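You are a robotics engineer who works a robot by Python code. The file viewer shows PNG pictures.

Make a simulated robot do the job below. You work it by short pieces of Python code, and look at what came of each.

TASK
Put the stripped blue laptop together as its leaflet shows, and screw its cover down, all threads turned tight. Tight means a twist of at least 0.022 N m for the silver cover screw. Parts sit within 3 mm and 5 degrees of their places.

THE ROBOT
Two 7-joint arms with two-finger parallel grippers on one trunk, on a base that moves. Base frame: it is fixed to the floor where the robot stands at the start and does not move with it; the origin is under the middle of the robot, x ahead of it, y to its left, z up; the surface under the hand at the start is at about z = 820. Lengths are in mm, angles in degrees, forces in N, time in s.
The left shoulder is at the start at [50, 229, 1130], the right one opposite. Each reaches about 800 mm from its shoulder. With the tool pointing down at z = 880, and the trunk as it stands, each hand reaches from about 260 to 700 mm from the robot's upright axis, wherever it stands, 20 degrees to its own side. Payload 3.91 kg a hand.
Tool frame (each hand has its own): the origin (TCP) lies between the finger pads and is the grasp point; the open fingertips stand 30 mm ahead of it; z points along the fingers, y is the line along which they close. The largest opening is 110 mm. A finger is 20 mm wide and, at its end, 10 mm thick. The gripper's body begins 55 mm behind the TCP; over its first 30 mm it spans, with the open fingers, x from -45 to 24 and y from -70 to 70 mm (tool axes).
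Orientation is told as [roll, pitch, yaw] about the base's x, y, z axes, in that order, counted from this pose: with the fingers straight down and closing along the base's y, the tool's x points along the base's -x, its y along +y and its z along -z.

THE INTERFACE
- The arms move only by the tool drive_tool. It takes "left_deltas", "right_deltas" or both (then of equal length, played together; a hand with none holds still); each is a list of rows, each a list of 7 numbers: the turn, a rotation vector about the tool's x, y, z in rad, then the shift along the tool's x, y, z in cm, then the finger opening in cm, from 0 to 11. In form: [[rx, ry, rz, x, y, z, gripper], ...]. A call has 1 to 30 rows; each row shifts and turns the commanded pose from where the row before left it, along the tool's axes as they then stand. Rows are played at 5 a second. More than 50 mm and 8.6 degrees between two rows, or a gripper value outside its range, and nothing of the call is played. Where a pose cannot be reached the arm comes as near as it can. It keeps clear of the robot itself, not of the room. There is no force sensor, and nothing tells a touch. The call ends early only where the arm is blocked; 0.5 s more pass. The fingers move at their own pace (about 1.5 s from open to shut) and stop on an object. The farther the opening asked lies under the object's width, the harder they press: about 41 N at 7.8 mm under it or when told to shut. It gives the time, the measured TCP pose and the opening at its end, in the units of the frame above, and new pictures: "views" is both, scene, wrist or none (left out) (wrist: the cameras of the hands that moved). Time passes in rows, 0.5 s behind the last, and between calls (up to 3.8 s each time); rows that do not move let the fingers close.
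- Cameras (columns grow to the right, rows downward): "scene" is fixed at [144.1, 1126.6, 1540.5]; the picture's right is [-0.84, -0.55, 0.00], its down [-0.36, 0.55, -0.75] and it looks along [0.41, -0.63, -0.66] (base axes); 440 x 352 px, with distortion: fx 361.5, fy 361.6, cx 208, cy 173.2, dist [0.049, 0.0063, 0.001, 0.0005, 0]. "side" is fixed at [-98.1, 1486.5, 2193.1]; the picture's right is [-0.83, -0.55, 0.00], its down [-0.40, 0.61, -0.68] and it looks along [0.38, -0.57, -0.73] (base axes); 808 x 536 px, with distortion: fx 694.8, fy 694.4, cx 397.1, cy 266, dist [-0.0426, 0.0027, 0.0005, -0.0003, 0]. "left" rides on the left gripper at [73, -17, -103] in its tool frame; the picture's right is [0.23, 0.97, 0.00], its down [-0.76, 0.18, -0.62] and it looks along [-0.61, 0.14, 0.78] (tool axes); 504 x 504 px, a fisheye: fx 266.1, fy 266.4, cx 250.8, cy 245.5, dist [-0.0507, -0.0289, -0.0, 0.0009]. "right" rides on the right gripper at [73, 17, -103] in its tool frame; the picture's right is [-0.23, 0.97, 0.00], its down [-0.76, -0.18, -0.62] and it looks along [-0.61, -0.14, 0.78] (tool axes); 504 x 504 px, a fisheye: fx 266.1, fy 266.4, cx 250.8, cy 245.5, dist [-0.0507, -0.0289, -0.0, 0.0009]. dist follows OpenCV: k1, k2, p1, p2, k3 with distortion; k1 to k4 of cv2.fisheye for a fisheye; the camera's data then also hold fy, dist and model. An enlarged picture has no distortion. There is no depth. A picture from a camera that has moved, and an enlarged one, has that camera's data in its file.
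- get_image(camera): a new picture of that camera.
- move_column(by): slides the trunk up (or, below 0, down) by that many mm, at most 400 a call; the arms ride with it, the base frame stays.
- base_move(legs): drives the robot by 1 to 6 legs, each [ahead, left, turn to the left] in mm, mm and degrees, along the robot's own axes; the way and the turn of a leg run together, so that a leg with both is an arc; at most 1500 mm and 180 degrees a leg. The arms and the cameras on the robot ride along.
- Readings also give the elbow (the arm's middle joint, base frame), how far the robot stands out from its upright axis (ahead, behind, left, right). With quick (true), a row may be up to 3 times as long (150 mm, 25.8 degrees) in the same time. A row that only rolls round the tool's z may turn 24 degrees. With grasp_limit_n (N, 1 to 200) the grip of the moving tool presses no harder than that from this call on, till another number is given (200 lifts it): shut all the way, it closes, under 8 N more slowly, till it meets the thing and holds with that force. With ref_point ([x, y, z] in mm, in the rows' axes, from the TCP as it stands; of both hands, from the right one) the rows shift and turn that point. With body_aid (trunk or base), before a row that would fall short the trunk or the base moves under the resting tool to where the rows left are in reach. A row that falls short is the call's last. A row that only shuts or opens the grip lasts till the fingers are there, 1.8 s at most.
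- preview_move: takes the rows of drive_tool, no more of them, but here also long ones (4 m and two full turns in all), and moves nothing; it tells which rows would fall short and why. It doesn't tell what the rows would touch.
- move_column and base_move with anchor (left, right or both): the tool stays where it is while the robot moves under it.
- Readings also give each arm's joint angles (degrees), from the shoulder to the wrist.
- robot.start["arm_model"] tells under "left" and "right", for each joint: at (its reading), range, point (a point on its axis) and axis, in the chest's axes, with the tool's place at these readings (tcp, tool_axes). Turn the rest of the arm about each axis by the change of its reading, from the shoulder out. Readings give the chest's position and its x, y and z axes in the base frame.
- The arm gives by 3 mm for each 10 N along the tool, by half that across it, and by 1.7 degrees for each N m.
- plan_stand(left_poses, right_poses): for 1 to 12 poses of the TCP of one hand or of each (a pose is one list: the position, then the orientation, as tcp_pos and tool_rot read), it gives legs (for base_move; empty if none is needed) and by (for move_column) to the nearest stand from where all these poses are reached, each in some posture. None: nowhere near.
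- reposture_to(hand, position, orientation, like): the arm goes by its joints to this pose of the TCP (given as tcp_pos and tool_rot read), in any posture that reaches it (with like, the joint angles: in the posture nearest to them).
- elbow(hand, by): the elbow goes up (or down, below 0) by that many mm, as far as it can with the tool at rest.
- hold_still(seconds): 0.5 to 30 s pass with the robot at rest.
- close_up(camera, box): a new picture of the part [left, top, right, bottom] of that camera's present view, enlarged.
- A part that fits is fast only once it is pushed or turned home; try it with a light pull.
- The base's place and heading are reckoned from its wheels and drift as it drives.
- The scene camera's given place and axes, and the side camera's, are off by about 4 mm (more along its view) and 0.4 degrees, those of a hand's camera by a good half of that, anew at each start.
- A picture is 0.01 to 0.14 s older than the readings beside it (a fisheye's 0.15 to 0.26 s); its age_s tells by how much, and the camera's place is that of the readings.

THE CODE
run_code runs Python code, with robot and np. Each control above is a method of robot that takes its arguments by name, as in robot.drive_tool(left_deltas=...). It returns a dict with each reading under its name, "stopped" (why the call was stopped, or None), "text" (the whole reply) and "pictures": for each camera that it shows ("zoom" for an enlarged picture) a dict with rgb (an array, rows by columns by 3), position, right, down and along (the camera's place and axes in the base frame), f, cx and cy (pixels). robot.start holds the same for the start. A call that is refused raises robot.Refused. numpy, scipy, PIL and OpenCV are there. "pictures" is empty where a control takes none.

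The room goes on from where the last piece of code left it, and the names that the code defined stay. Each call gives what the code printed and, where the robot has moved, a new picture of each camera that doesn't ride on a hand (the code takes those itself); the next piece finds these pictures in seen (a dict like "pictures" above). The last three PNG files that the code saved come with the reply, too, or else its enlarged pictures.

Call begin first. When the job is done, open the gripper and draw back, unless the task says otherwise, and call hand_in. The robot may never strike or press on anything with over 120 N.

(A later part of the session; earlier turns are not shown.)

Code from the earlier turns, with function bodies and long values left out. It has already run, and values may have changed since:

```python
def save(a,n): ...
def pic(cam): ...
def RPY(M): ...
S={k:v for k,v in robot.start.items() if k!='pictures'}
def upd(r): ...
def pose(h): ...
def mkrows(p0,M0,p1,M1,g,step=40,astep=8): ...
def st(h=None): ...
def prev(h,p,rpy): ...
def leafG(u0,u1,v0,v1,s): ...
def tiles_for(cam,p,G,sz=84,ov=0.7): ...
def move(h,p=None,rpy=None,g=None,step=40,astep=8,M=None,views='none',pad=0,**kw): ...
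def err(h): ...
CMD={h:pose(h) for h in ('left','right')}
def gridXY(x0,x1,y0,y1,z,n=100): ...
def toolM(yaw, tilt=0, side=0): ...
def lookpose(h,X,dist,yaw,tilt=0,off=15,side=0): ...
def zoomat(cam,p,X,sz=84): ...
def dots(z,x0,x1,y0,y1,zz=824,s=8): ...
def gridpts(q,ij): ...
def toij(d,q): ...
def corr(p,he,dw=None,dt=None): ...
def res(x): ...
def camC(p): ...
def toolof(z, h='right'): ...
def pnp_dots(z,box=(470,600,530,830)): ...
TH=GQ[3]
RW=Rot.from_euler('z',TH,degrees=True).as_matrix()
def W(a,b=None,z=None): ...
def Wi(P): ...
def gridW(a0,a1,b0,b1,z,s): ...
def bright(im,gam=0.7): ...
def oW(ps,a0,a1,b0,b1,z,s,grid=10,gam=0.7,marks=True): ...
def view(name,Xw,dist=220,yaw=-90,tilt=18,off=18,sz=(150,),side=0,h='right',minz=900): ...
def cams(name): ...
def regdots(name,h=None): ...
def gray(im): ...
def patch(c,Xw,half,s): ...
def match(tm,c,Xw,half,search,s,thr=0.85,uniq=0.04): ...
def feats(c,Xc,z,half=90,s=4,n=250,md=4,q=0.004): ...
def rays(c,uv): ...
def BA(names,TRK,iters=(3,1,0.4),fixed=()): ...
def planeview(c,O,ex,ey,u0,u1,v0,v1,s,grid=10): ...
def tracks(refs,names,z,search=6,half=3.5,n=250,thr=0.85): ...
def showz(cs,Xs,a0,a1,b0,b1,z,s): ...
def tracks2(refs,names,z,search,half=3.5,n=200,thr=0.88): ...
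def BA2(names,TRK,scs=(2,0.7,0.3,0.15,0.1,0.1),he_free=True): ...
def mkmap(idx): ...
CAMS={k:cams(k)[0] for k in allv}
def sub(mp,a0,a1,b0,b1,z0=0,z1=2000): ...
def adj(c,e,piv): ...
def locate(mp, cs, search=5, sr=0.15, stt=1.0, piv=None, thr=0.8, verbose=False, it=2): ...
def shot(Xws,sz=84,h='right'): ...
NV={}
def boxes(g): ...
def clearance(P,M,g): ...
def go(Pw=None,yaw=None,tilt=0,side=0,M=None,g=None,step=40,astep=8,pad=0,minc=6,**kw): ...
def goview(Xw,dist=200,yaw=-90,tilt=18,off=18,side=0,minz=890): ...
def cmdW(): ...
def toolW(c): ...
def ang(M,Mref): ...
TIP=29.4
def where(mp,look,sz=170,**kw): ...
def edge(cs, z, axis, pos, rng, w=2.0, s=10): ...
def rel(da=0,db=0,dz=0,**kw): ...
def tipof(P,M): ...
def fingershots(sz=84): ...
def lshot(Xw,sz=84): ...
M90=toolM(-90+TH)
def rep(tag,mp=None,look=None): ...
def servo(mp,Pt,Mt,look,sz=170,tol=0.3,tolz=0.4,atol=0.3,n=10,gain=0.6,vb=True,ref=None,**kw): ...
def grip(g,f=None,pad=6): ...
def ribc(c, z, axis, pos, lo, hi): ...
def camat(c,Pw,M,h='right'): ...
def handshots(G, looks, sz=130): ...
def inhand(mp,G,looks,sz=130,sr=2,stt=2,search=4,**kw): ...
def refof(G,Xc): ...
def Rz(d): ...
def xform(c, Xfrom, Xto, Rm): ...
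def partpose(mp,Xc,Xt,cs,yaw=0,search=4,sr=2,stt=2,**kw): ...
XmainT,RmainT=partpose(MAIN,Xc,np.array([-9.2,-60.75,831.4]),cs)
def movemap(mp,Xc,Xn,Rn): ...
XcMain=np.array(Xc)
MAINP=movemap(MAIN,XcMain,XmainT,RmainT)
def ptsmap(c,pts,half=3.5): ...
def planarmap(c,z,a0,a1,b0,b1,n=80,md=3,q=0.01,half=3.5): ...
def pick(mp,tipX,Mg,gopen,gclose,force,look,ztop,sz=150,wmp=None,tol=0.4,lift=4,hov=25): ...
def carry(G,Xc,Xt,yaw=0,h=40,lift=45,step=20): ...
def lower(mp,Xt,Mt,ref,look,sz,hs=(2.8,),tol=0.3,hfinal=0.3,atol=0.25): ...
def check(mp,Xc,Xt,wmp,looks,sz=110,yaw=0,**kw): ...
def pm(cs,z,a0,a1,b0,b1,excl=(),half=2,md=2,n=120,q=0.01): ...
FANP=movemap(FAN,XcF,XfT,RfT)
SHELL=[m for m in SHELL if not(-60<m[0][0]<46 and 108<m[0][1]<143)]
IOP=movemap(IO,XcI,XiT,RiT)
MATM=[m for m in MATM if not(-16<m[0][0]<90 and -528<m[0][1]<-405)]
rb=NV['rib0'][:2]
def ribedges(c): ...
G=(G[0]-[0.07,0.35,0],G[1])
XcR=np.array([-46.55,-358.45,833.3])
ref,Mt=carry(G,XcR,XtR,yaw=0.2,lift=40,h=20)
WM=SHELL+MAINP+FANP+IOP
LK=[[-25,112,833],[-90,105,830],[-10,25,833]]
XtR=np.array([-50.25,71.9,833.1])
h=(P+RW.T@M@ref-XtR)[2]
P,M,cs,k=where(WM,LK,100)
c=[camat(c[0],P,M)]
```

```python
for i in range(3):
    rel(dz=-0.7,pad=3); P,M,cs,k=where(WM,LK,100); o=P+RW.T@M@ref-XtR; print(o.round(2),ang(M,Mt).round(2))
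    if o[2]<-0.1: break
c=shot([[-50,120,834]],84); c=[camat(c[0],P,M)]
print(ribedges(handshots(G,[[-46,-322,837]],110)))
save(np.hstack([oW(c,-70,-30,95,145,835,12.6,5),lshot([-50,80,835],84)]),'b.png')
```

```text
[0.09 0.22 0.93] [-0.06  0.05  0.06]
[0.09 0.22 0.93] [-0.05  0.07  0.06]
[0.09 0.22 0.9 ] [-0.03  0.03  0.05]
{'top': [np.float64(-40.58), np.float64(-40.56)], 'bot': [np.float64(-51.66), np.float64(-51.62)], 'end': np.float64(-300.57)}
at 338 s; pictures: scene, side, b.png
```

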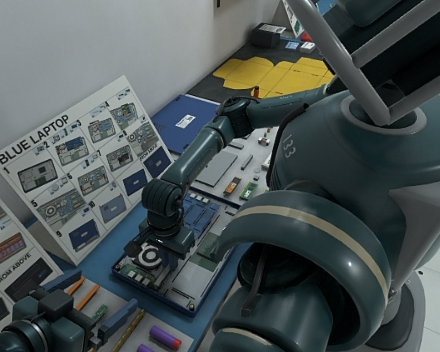

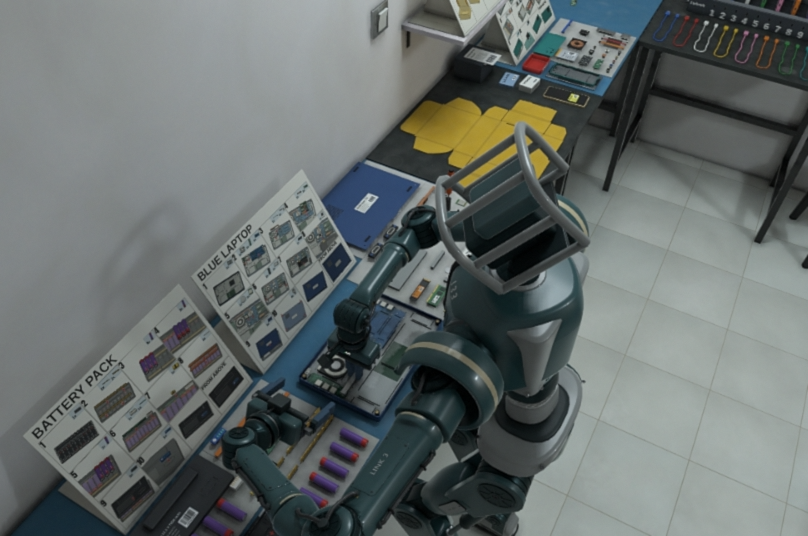

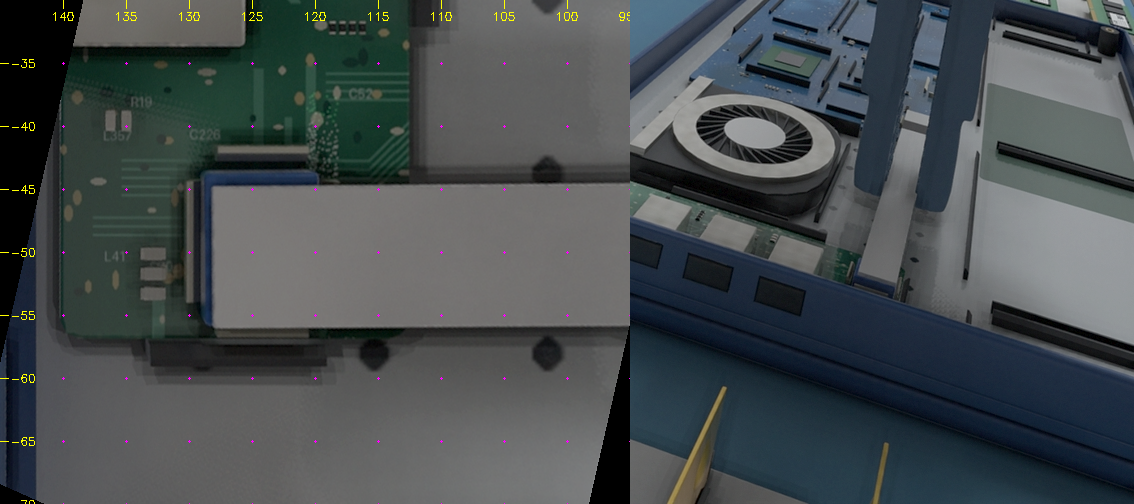

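```python
rel(dz=2.2,pad=1); grip(17); rel(dz=40,step=6)
goview([-50,70,835],190,tilt=18,off=18); move('right',pad=2)
c0,n,e=locate(WM,shot([[-50,120,835],[-50,22,835],[0,70,835]],[70,70,140]),verbose=True)
go([-60,60,960],-90); goview([-50,70,835],190,yaw=0,tilt=-25,off=25); move('right',pad=2)
c1,n,e=locate(WM,shot([[-50,120,835],[-50,22,835],[0,70,835]],[60,60,140]),verbose=True); st('right')
A=np.hstack([oW(c0[0],-65,-35,105,140,835,16,5),oW(c0[1],-65,-35,3,38,835,16,5)])
B=np.hstack([planeview(c1[0],W(-55.5,0,0),RW@[0,-1,0],np.array([0,0,-1.]),-140,-105,-848,-826,16,2),planeview(c1[1],W(-58.1,0,0),RW@[0,-1,0],np.array([0,0,-1.]),-38,-3,-848,-826,16,2)])
save(np.vstack([A,B]),'a.png')
```

```text
locate n 152 of 170 med 0.047 e [-0.26  0.19  0.04 -0.29  0.24  0.63]
locate n 80 of 111 med 0.05 e [ 0.23  0.12  0.09  1.3  -1.48 -0.03]
right [446.4, 766.5, 893.1] [-0.2, -24.8, 4.7] open 17.4 J [85.1, -7.2, -110.7, 111.9, -123.8, 86.8, -56.4] elb [511.3, 513.2, 1155.4]
t 349.0 base [152.2, 668.5, 2.6] chest [150.4, 668.1, 1189.4] out [415.0, 295.0, 596.0, 295.0]
at 349 s; pictures: scene, side, a.png
```

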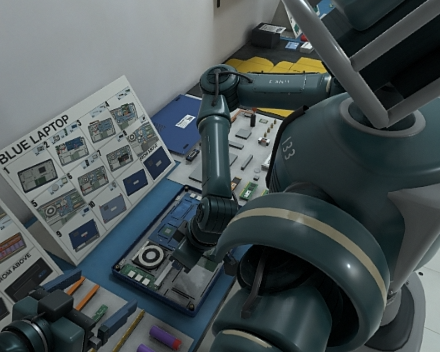

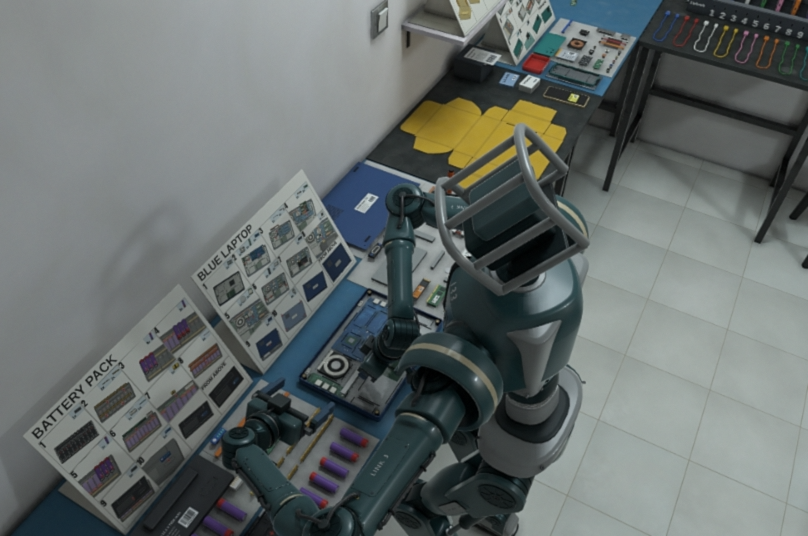

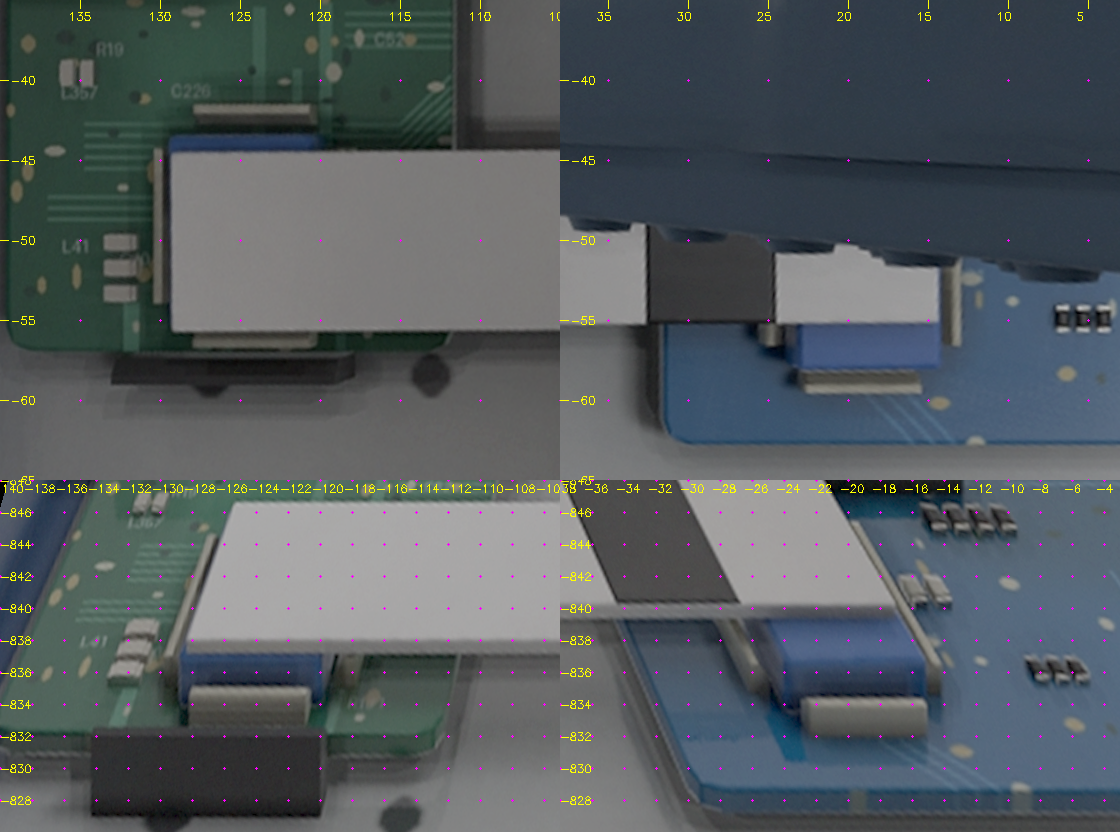

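```python
def press(wmp,Xtop,Mg,look,sz=100,over=(0,2,4,6),g=0):
    Xtop=np.array(Xtop,float); off=RW.T@Mg@[0,0,TIP]
    go(np.r_[Xtop[:2],max(Xtop[2]+20,cmdW()[2]-TIP)]-off,M=Mg,g=g); go(Xtop+[0,0,6]-off,step=10,pad=4)
    P,M,cs=servo(wmp,Xtop+[0,0,3],Mg,look,sz,tol=0.8,tolz=1,atol=0.5); z0=cmdW()[2]-(tipof(P,M)[2]-Xtop[2]); out=[]
    for o in over:
        go([*cmdW()[:2],z0-o],step=2,pad=3); P,M,cs,k=where(wmp,look,sz); out.append(round(float(tipof(P,M)[2]),2))
    go([*cmdW()[:2],z0+20],step=8); print('press tips z',out)
go([-60,60,930],-90)
press(WM,[-50,123,838],M90,[[0,110,833],[-90,115,830]])
press(WM,[-51,20,838],M90,[[-20,60,833],[-90,40,830]])
go([60,-350,1030],-90,g=30)
goview([85,-560,838],315,tilt=15,off=15); NV['hp0'],n,e=locate(MATM,shot([[98,-535,838],[80,-610,838],[-60,-540,838],[114,-400,841]],[70,70,140,100]),verbose=True); st('right')
A=oW(NV['hp0'][:2],35,115,-645,-490,838,8,10); save(A,'a.png')
```

```text
servo [ 3.3 -0.1 -3.2] [ 0.   0.1 -1. ] -> d [ 0.36 -0.13 -0.04] da [-0.12  0.25 -0.03] n 37 
press tips z [837.84, 837.1, 836.98, 836.97]
servo [ 2.8 -1.3 -3.4] [ 0.5  0.8 -0.5] [ 0.5  0.9 -0.3] [ 0.5  0.9 -0.5] -> d [-0.36  0.42  0.61] da [0.34 0.22 0.18] n 19 
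press tips z [838.54, 837.47, 837.4, 837.36]
locate n 132 of 146 med 0.031 e [ 0.2   0.16 -0.01  0.51  0.66 -0.97]
right [671.1, 107.4, 1034.7] [-0.1, 15.0, -85.6] open 30.3 J [88.5, 55.5, -74.3, 27.8, -90.0, 103.3, -118.0] elb [412.5, 205.0, 1193.5]
t 377.6 base [152.2, 668.5, 2.6] chest [150.7, 668.3, 1190.8] out [551.0, 295.0, 596.0, 686.0]
at 378 s; pictures: scene, side, a.png
```

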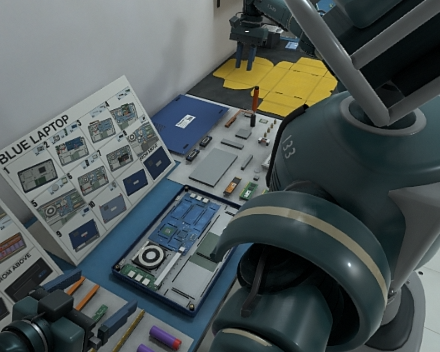

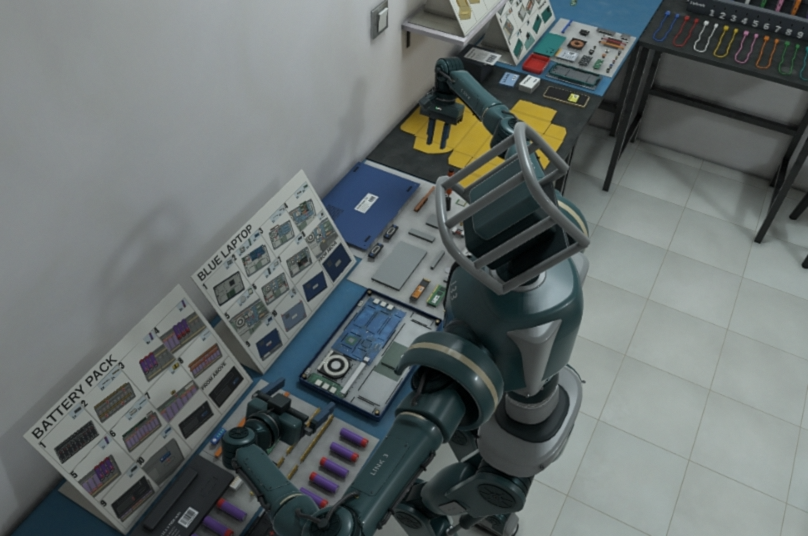

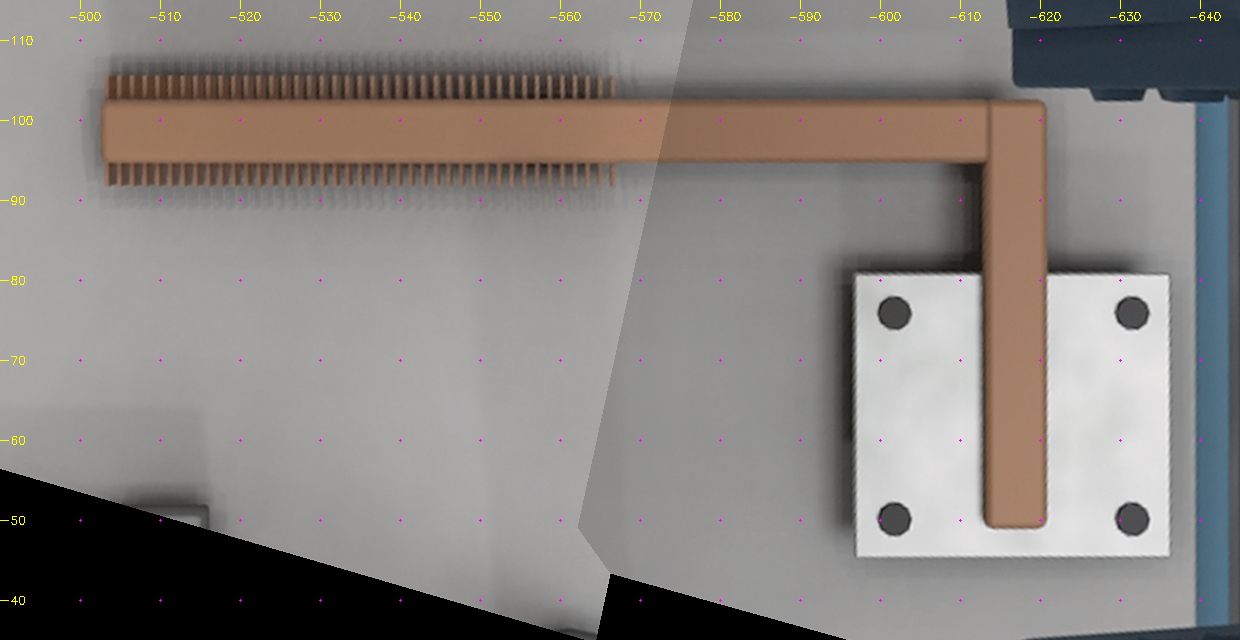

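```python
tp,tM=pose('left'); sp=pic('scene')
zl=zoomat('side',pic('side'),tp+tM@[-45,0,-70],135)
A=planeview(zl,tp+tM[:,0]*-45,tM[:,1],tM[:,2],-90,90,-150,0,3,20)
go([100,-450,1040],-120,tilt=5)
goview([85,-560,835],300,yaw=-150,tilt=-22,off=25); move('right',pad=2); NV['hp1'],n,e=locate(MATM,shot([[98,-535,835],[80,-610,838],[-60,-540,838],[114,-400,841]],[60,60,140,100]),verbose=True); st('right')
B=planeview(NV['hp1'][:2],W(105.7,0,0),RW@[0,-1,0],np.array([0,0,-1.]),490,645,-875,-815,8,5)
save(A,'a.png'); save(B,'b.png'); save(np.hstack([bright(c['rgb']) for c in NV['hp1'][:2]]),'c.png')
```

```text
Traceback (most recent call last):
  File "code50", line 6, in <module>
    goview([85,-560,835],300,yaw=-150,tilt=-22,off=25); move('right',pad=2); NV['hp1'],n,e=locate(MATM,shot([[98,-535,835],[80,-610,838],[-60,-540,838],[114,-400,841]],[60,60,140,100]),verbose=True); st('right')
    ~~~~~~^^^^^^^^^^^^^^^^^^^^^^^^^^^^^^^^^^^^^^^^^^^^
  File "code27", line 25, in goview
    go(Wi(P),M=M,pad=2)
    ~~^^^^^^^^^^^^^^^^^
  File "code27", line 21, in go
    t=robot.preview_move(right_deltas=mkrows(p0,M0,P,M1,GR['right'],45,8)[:30])['text']; assert t.startswith('every'),t
                                                                                                ~~~~~~~~~~~~^^^^^^^^^
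AssertionError: right hand would fall short: row 5, 6 (row 5: the arm is stretched; short by 5.0 mm and 1.0 degrees; no clear posture reaches the last pose from here; it does with the base 100.0 mm ahead and 0.0 to the left; it does with the tool turned by [-4.0, -29.0, 8.0] degrees about the base axes; with body_aid the robot looks for a place from which the rows are in reach)
at 379 s; pictures: scene, side, 1236_zoom.png
```

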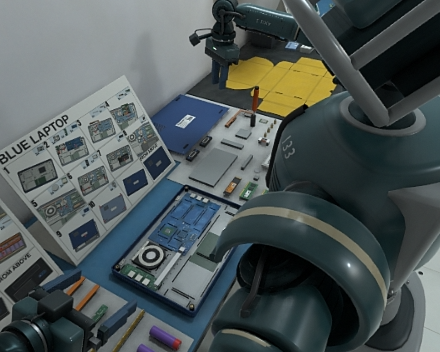

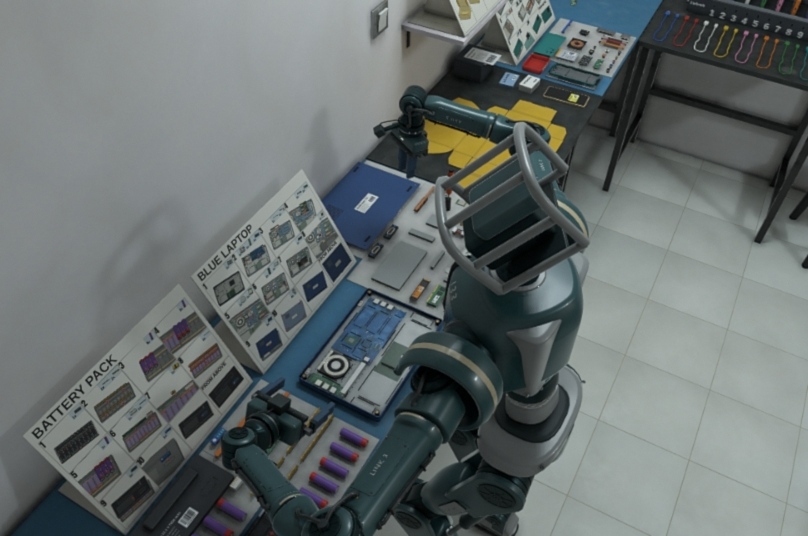

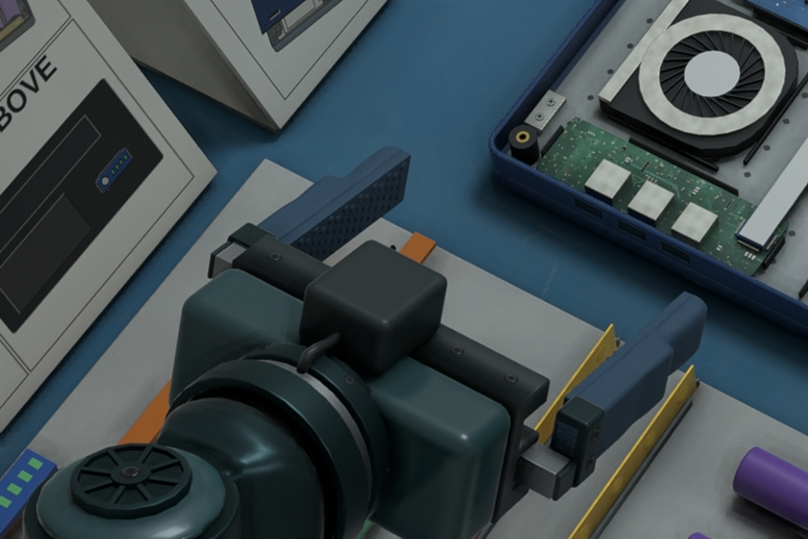

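```python
def boxes(g): 
    return [((-10,10),(g/2,g/2+16),(-55,30)),((-10,10),(-g/2-16,-g/2),(-55,30)),((-26,26),(-72,72),(-115,-55)),((-46,-25),(-24,24),(-100,-55)),((-40,40),(-45,45),(-230,-115)),((25,90),(-10,40),(-128,-92))]
go([100,-400,1000],-110,tilt=-10)
goview([85,-560,835],230,yaw=-115,tilt=-30,off=24); move('right',pad=2); NV['hp1'],n,e=locate(MATM,shot([[98,-525,835],[70,-610,838],[-60,-540,838],[114,-400,841]],[70,60,140,100]),verbose=True); st('right')
save(np.hstack([bright(c['rgb']) for c in NV['hp1'][:2]]),'c.png')
def zsweep(cA,cB,X,half=2.5,zs=np.arange(-6,6.01,0.1)):
    # height of the feature seen at X in cA: slide along cA's ray
    d=W(X)-cA['position']; best=[]
    for dz in zs:
        Y=Wi(W(X)+d*dz/d[2]); a,_=patch(cA,Y,half,6); b,_=patch(cB,Y,half,6); best.append((np.corrcoef(a.ravel(),b.ravel())[0,1],Y))
    s,Y=max(best,key=lambda t:t[0]); return Y.round(2),round(s,2)
for X in [[76,-601.8,838],[50.2,-601.8,838],[76,-631.5,838],[50.2,-631.5,838],[49.2,-620.4,838],[102.5,-620.5,838],[45.5,-636,838]]: print(zsweep(NV['hp0'][1],NV['hp1'][1],X))
B=planeview(NV['hp1'][:2],W(105.7,0,0),RW@[0,-1,0],np.array([0,0,-1.]),490,645,-875,-815,8,5)
save(B,'b.png')
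```

```text
locate n 50 of 66 med 0.057 e [-0.01 -0.01 -0.   -0.03  0.71  0.3 ]
right [693.9, 216.2, 916.7] [0.1, -30.2, -110.2] open 30.3 J [78.3, 47.6, -91.1, 61.9, -116.1, 96.5, -51.3] elb [439.4, 236.6, 1145.7]
t 382.2 base [152.2, 668.5, 2.6] chest [150.3, 668.4, 1192.4] out [607.0, 295.0, 596.0, 509.0]
(array([  75.68, -602.26,  834.6 ]), np.float64(0.73))
(array([  49.6 , -602.26,  834.6 ]), np.float64(0.73))
(array([  75.91, -631.73,  837.  ]), np.float64(0.33))
(array([  49.59, -632.3 ,  834.5 ]), np.float64(0.74))
(array([  48.13, -621.56,  832.  ]), np.float64(0.53))
(array([ 102.56, -619.34,  844.  ]), np.float64(-0.06))
(array([  44.83, -636.85,  834.5 ]), np.float64(0.91))
at 382 s; pictures: scene, side, c.png, b.png
```

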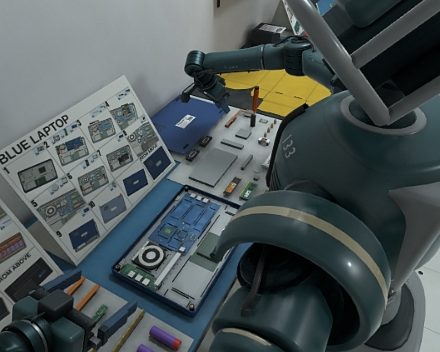

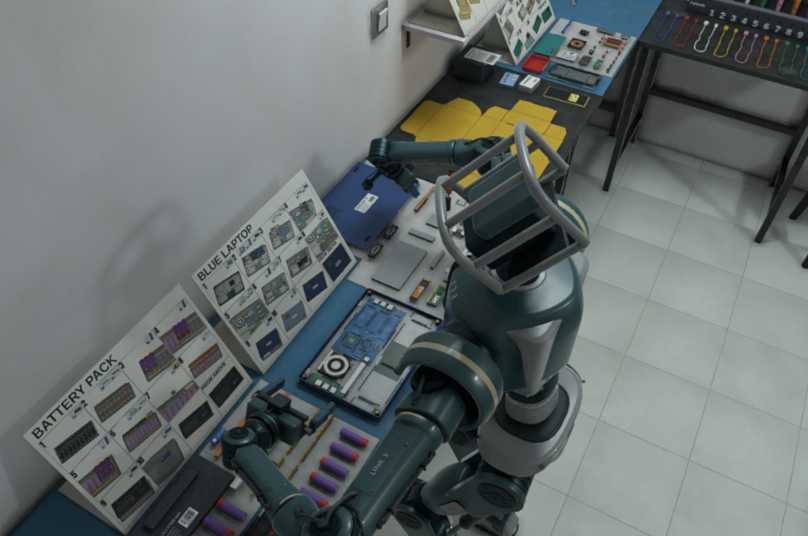

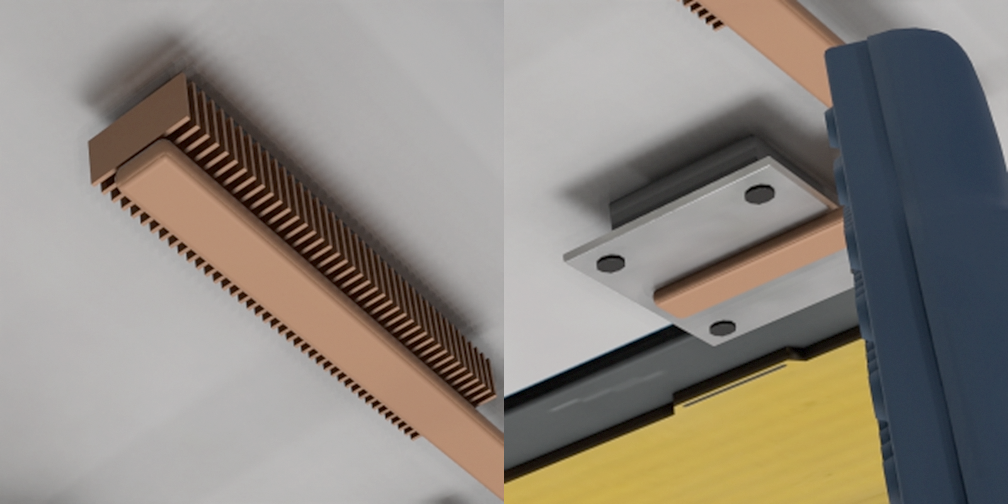

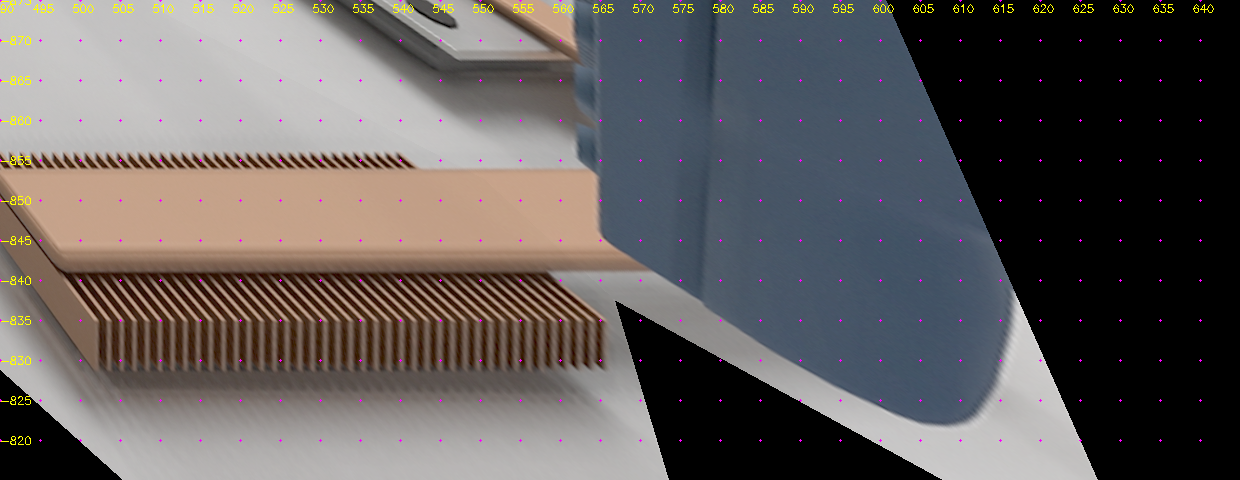

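```python
h0=NV['hp0'][1]; h00=NV['hp0'][0]
print('plate a',edge(h0,834.3,0,80.8,(-611,-599)),edge(h0,834.3,0,80.8,(-635,-624)),edge(h0,834.3,0,44.9,(-634,-600)),'b',edge(h0,834.3,1,-597.2,(47,78)),edge(h0,834.3,1,-637,(47,78)))
print('pipe a',[edge(c,837,0,102.6,r,1.2) for c,r in[(h0,(-610,-590)),(h0,(-585,-572))]],[edge(c,837,0,94.8,r,1.2) for c,r in[(h0,(-610,-590)),(h0,(-585,-572))]],'b',edge(h0,837,1,-620.8,(84,100),1.2),edge(h0,837,1,-613,(55,78),1.2),edge(h00,837,1,-502.7,(96,101),1.2))
HP=ptsmap(h0,[[75.7,-602.25,834.6],[49.6,-602.25,834.6],[75.7,-632.25,834.6],[49.6,-632.25,834.6],[80.8,-597.3,834.3],[80.8,-637,834.3],[44.9,-637,834.3],[44.9,-597.3,834.3],[102.5,-620.8,837],[94.8,-613,837],[49.2,-620.5,837],[49.2,-613.3,837]],3)+ptsmap(h00,[[105.7,-566.5,835.2],[92,-566.5,835.2],[105.7,-503,835.2],[92,-503,835.2]],3)
M180=toolM(-180+TH)
go([110,-500,1030],-140); go([90,-617,1030],-180,g=16); go([84,-617,900],step=15,pad=4); st('right')
p=pic('right'); P,M,cs,k=where(HP,[[70,-617,835],[98,-545,835]],110,verbose=True,thr=0.7); print(tipof(P,M))
save(np.hstack([bright(p['rgb']),bright(cs[0]['rgb']),bright(cs[1]['rgb'])]),'a.png')
```

```text
plate a 80.38 80.43 44.79 b -597.43 -636.98
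pipe a [np.float64(101.74), np.float64(102.62)] [np.float64(94.67), np.float64(94.63)] b -621.04 -612.84 -502.28
right [670.4, 94.3, 900.3] [0.0, -0.2, -175.2] open 15.9 J [70.0, 59.0, -74.1, 41.4, -95.8, 81.7, -20.6] elb [388.1, 195.9, 1137.3]
t 387.7 base [152.2, 668.5, 2.6] chest [150.3, 668.4, 1192.3] out [593.0, 295.0, 596.0, 655.0]
locate n 5 of 7 med 0.152 e [ 0.05 -0.04  0.02  0.43 -0.33  0.68]
[  87.354 -615.93   871.391]
at 388 s; pictures: scene, side, a.png
```

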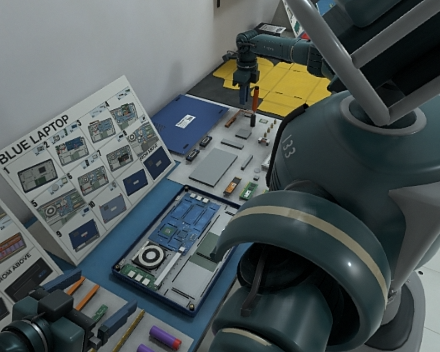

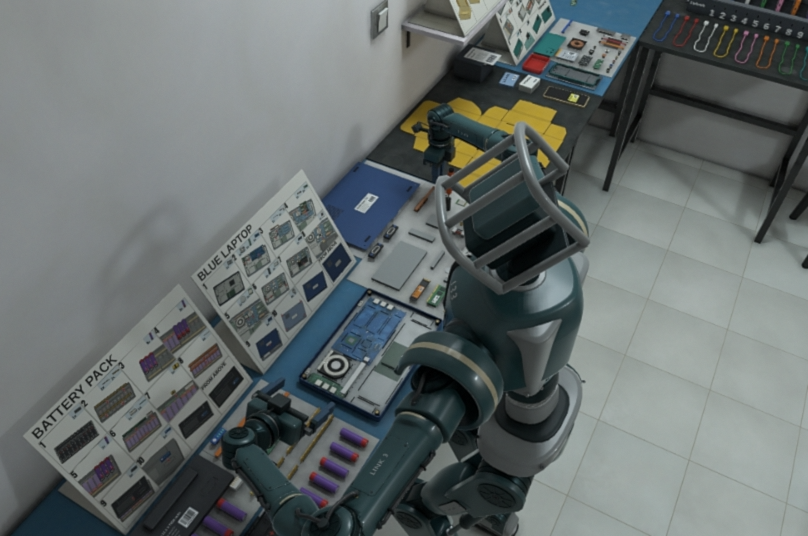

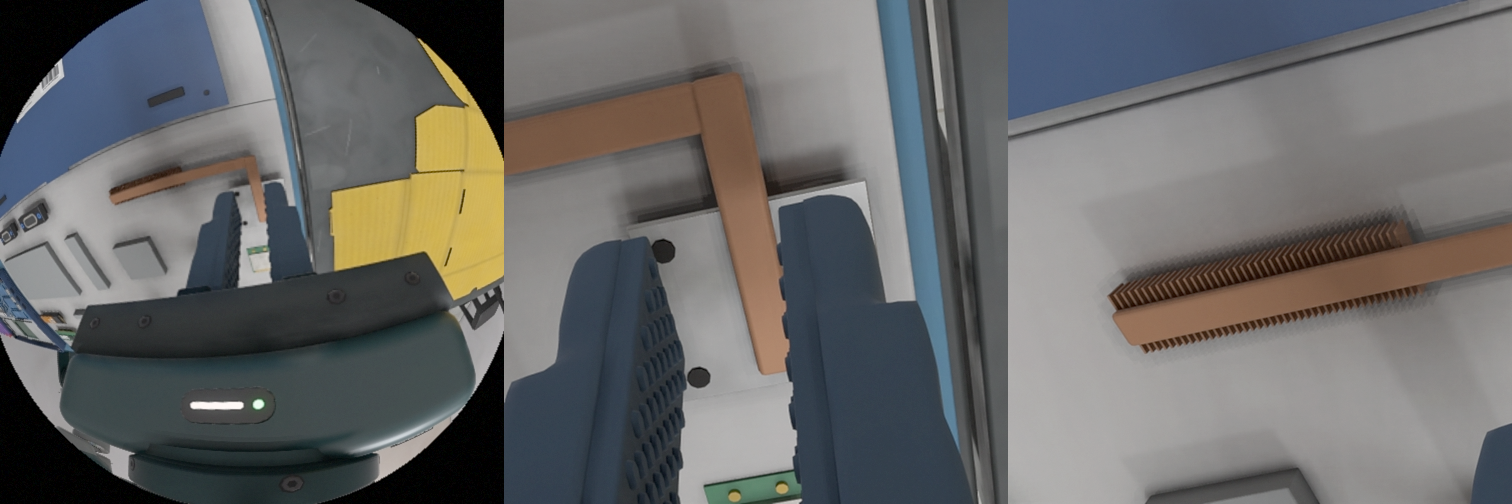

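```python
CMD['right']=(W(P),Rz(0.3)@CMD['right'][1])
HP2=ptsmap(cs[0],[[75.7,-602.25,834.6],[49.6,-602.25,834.6],[80.4,-597.4,834.3],[80.4,-637,834.3],[102.5,-620.9,837],[94.7,-612.9,837],[102.5,-613,837],[80.4,-613,835],[80.4,-621,835]],2.5)+ptsmap(cs[1],[[105.7,-566.5,835.2],[92,-566.5,835.2],[105.7,-503,835.2],[92,-503,835.2],[102.5,-502.4,837],[94.7,-502.4,837]],3)
LK=[[80,-612,835],[98,-540,835]]
go([82,-617,845+TIP],M=M180,step=10,pad=3)
P,M,cs=servo(HP+HP2,[82,-617,842],M180,LK,100,tol=0.6,tolz=1,thr=0.7,verbose=True)
A=oW(cs,60,112,-645,-495,837,8,5)
save(np.vstack([A,np.pad(np.hstack([bright(cs[0]['rgb']),lshot([82,-617,860],84)]),((0,0),(0,192),(0,0)))]),'a.png')
```

```text
locate n 13 of 15 med 0.128 e [-0.   -0.07 -0.02  1.75 -0.82  0.29]
locate n 12 of 15 med 0.14 e [ 0.01 -0.02 -0.04  0.57  0.84  0.79]
locate n 12 of 16 med 0.132 e [ 0.04 -0.01 -0.07  1.53  0.01  1.59]
servo [-0.   0.3 -3.6] [ 0.5 -0.6 -1.2] -> d [ 0.22  0.44 -0.07] da [-0.04 -0.13 -0.  ] n 12
at 391 s; pictures: scene, side, a.png
```

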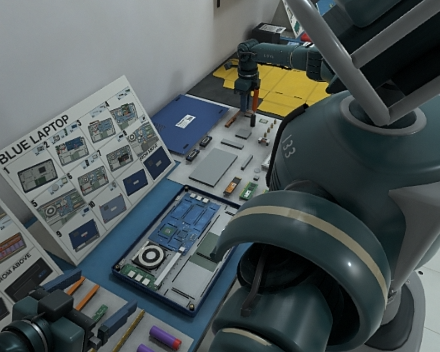

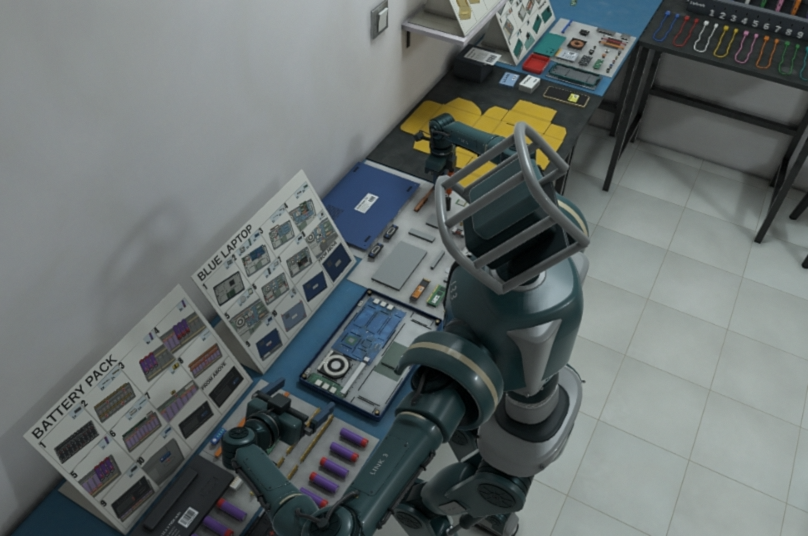

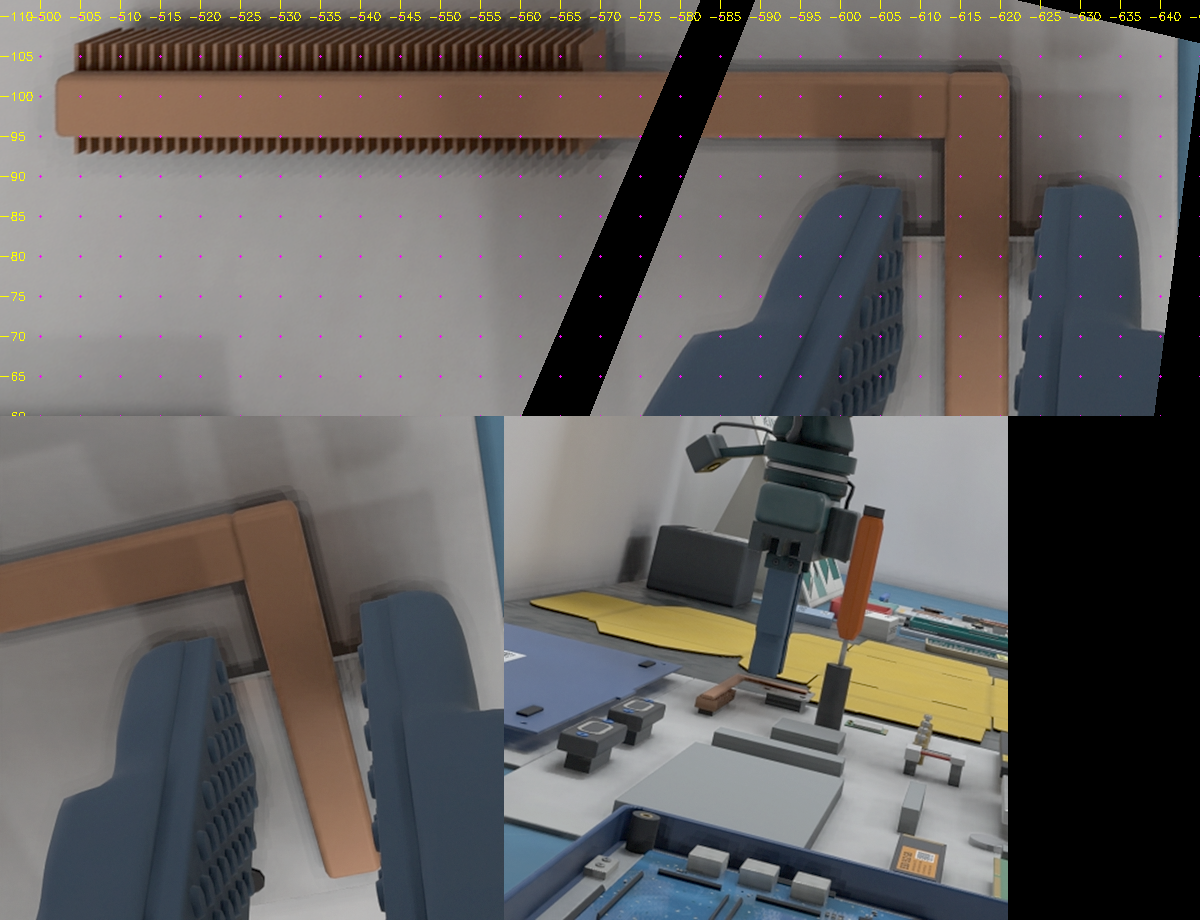

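```python
HP3=ptsmap(cs[0],[[102.5,-620.9,837],[94.7,-612.9,837],[102.5,-613,837]],2.5)+ptsmap(cs[1],[[105.7,-566.5,835.2],[92,-566.5,835.2],[105.7,-503,835.2],[92,-503,835.2],[102.5,-502.4,837],[94.7,-502.4,837]],3)
rel(dz=-5.5,step=2,pad=3)
P,M,cs=servo(HP3,[82,-617,835.0],M180,LK,100,tol=0.7,tolz=0.3,thr=0.7)
print(grip(0,20,pad=10)); G=(P,M)
G,cs=inhand(HP3,G,LK,100,sr=0.3,stt=0.7,thr=0.7)
rel(dz=4,step=1,pad=3)
G2,cs=inhand(HP3,G,LK,100,sr=1,stt=1,thr=0.7)
A=oW(cs,60,112,-645,-495,837,8,5)
save(np.vstack([A,np.pad(np.hstack([bright(cs[0]['rgb']),lshot([82,-617,860],84)]),((0,0),(0,192),(0,0)))]),'a.png')
```

```text
servo [ 0.3  0.3 -0.5] [0.5 0.6 0.3] [-0.6 -0.2 -0.7] -> d [0.09 0.14 0.27] da [ 0.05  0.3  -0.05] n 9 
6.7
in hand: tip [  81.74 -616.95  834.71] ang [-0.01 -0.02 -0.17] n 9 open 6.7
in hand: tip [  81.64 -616.94  834.54] ang [ 0.13  0.06 -0.04] n 8 open 6.7
at 399 s; pictures: scene, side, a.png
```

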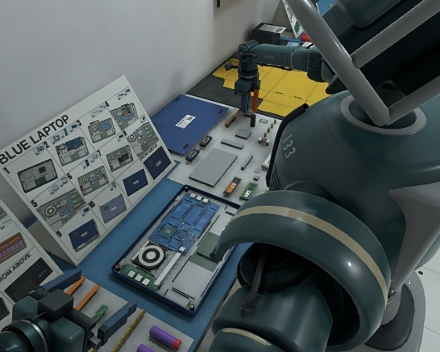

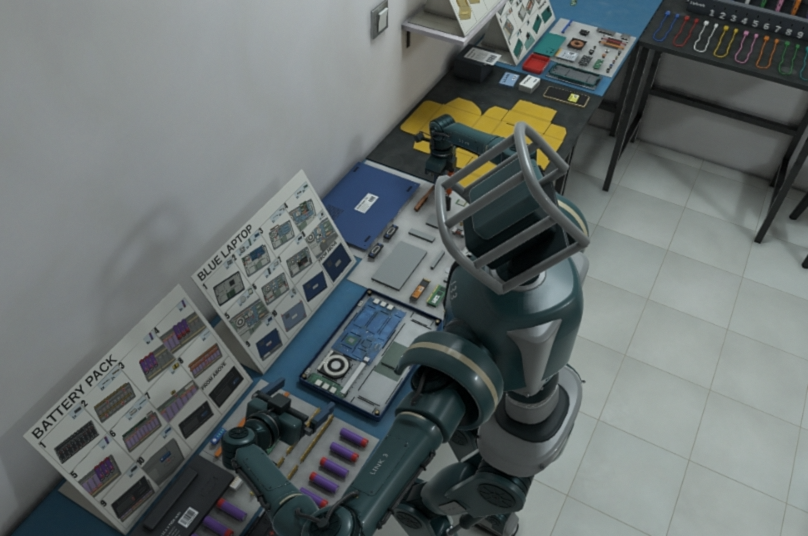

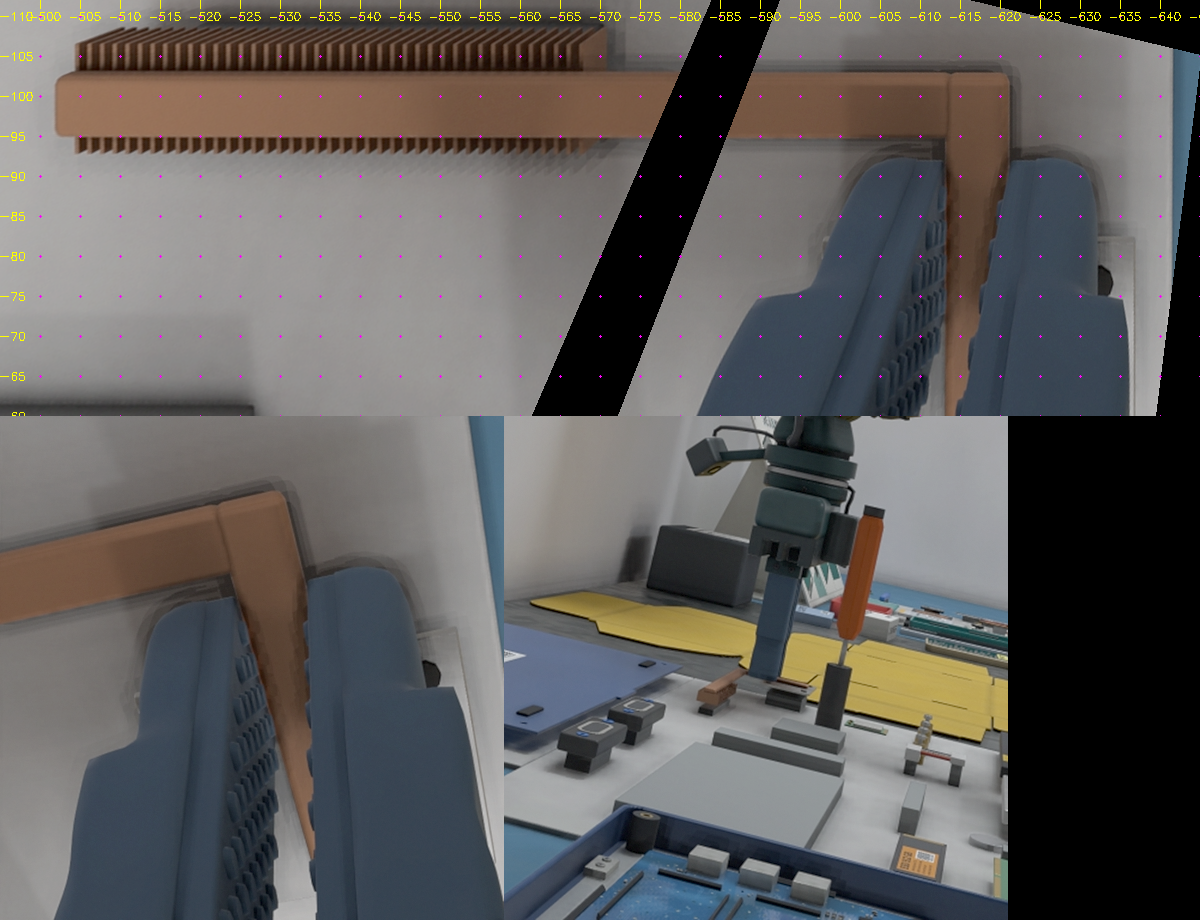

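```python
G=G2
def onmain(a,b,z): return Wi(W(XmainT)+RmainT@(W(a,b,z)-W(XcMain)))
for X in [[62.5,-249,836],[50.6,-249,836],[68.5,-255,835.2],[44.6,-255,835.2]]: print(zsweep(NV['mainL'][1],CAMS['o0'],X,half=1.5,zs=np.arange(-3,3,0.1)))
rel(dz=25,step=5); rel(da=25,dz=20,step=8)
XcH=np.array([62.6,-617.2,832.9]); XtH=onmain(56.55,-243.0,836.2); XtH[2]=835.2; print(XtH)
go([107,-400,cmdW()[2]],step=20)
ref,Mt=carry(G,XcH,XtH,yaw=0.05,lift=0,h=25)
G2,cs=inhand(HP3,G,LK,100,sr=1,stt=1,thr=0.7)
WM=SHELL+MAINP+FANP+IOP
LK2=[[15,-60,834],[5,35,834]]
P,M,cs=where(WM,LK2,110,verbose=True)[:3]; print(P+RW.T@M@ref-XtH)
save(np.hstack([bright(pic('right')['rgb']),bright(cs[1]['rgb']),lshot([30,0,850],84)]),'a.png')
```

```text
(array([  62.51, -249.  ,  835.9 ]), np.float64(0.93))
(array([  50.6, -249. ,  835.7]), np.float64(0.83))
(array([  68.55, -255.01,  834.6 ]), np.float64(0.93))
(array([  44.6, -255. ,  835.2]), np.float64(0.6))
[ 13.388 -11.034 835.2  ]
in hand: tip [  81.86 -616.97  834.58] ang [ 0.23 -0.05  0.13] n 2 open 6.7
locate n 32 of 61 med 0.19 e [ 0.18 -0.06  0.08  0.51 -0.25  0.72]
[-4.123 -0.447 24.853]
at 410 s; pictures: scene, side, a.png
```

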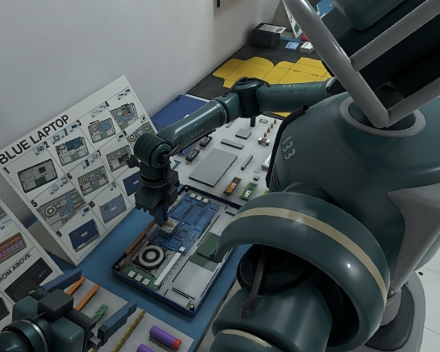

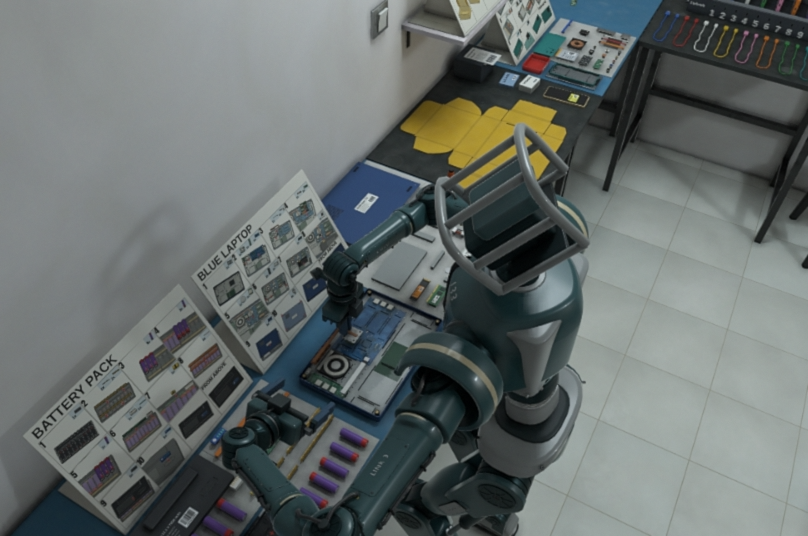

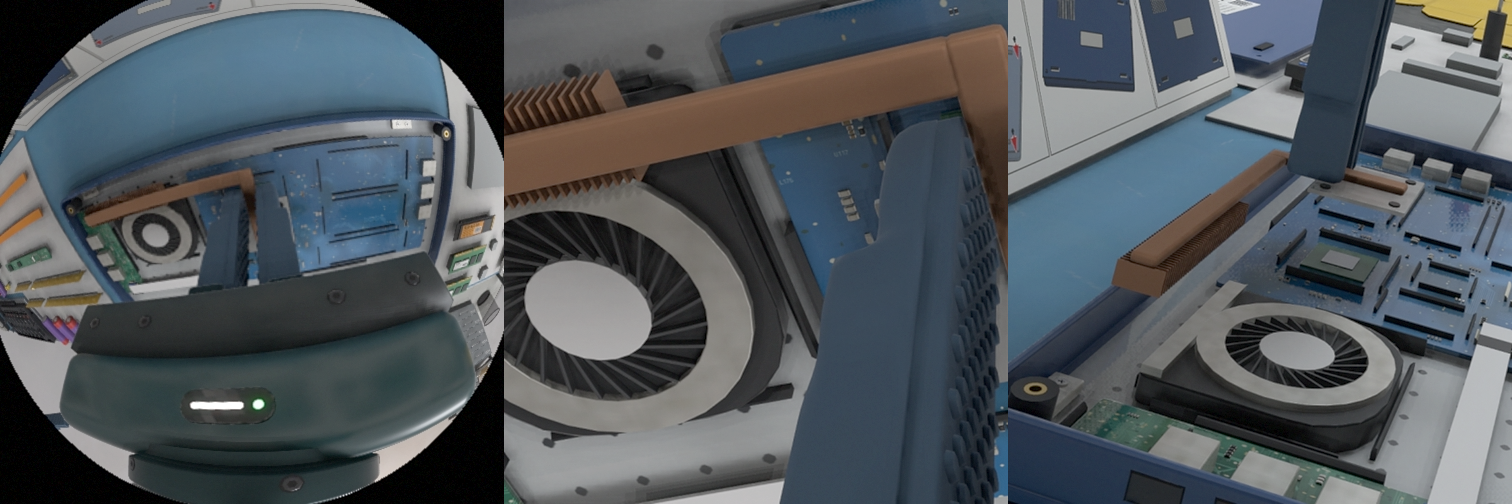

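```python
XcH=np.array([62.6,-617.2,832.7]); XtH[2]=834.6; ref=refof(G,XcH)
def hpedges(c): return [edge(c[0],837,0,94.8,(-606,-596),1.2),edge(c[1],837,0,94.8,(-578,-570),1.2),edge(c[1],837,0,95,(-520,-506),1.2),edge(c[1],837,1,-502.2,(96,101),1.2),edge(c[0],837,1,-621,(94,101),1.2)]
print(hpedges(handshots(G,LK,100)))
LK2=[[15,-65,834],[-5,-115,834]]
P,M,cs=lower(MAINP,XtH,Mt,ref,LK2,110,hs=(9,3.2),tol=0.33,hfinal=None)
hs_=handshots(G,LK,100); print(hpedges(hs_))
save(np.hstack([bright(hs_[0]['rgb']),bright(hs_[1]['rgb']),lshot([30,0,840],84)]),'a.png'); save(bright(zoomat('scene',pic('scene'),W(20,0,836),74)['rgb']),'b.png')
```

```text
[np.float64(94.8), np.float64(94.83), np.float64(94.92), np.float64(-502.01), np.float64(-621.12)]
servo [4.4 0.4 0. ] -> d [ 0.26 -0.81  0.36] da [-0.09  0.18 -0.33] n 133 
servo [-0.1 -0.4 -1.3] [-0.1 -0.4  0. ] [-0.  -0.6 -0.1] [-0.5  0.4  0. ] [-0.5  0.6 -0.1] [-0.  -0.6  0.2] [0.8 0.1 0.3] [ 0.5  1.  -0.1] -> d [ 0.06 -0.32  0.21] da [-0.11 -0.09 -0.15] n 97 
servo [-0.  -0.2 -2.3] -> d [-0.21 -0.04 -0.4 ] da [-0.18 -0.06 -0.13] n 90 
[np.float64(94.82), np.float64(94.89), np.float64(95.05), np.float64(-502.34), np.float64(-621.14)]
at 422 s; pictures: scene, side, a.png, b.png
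```

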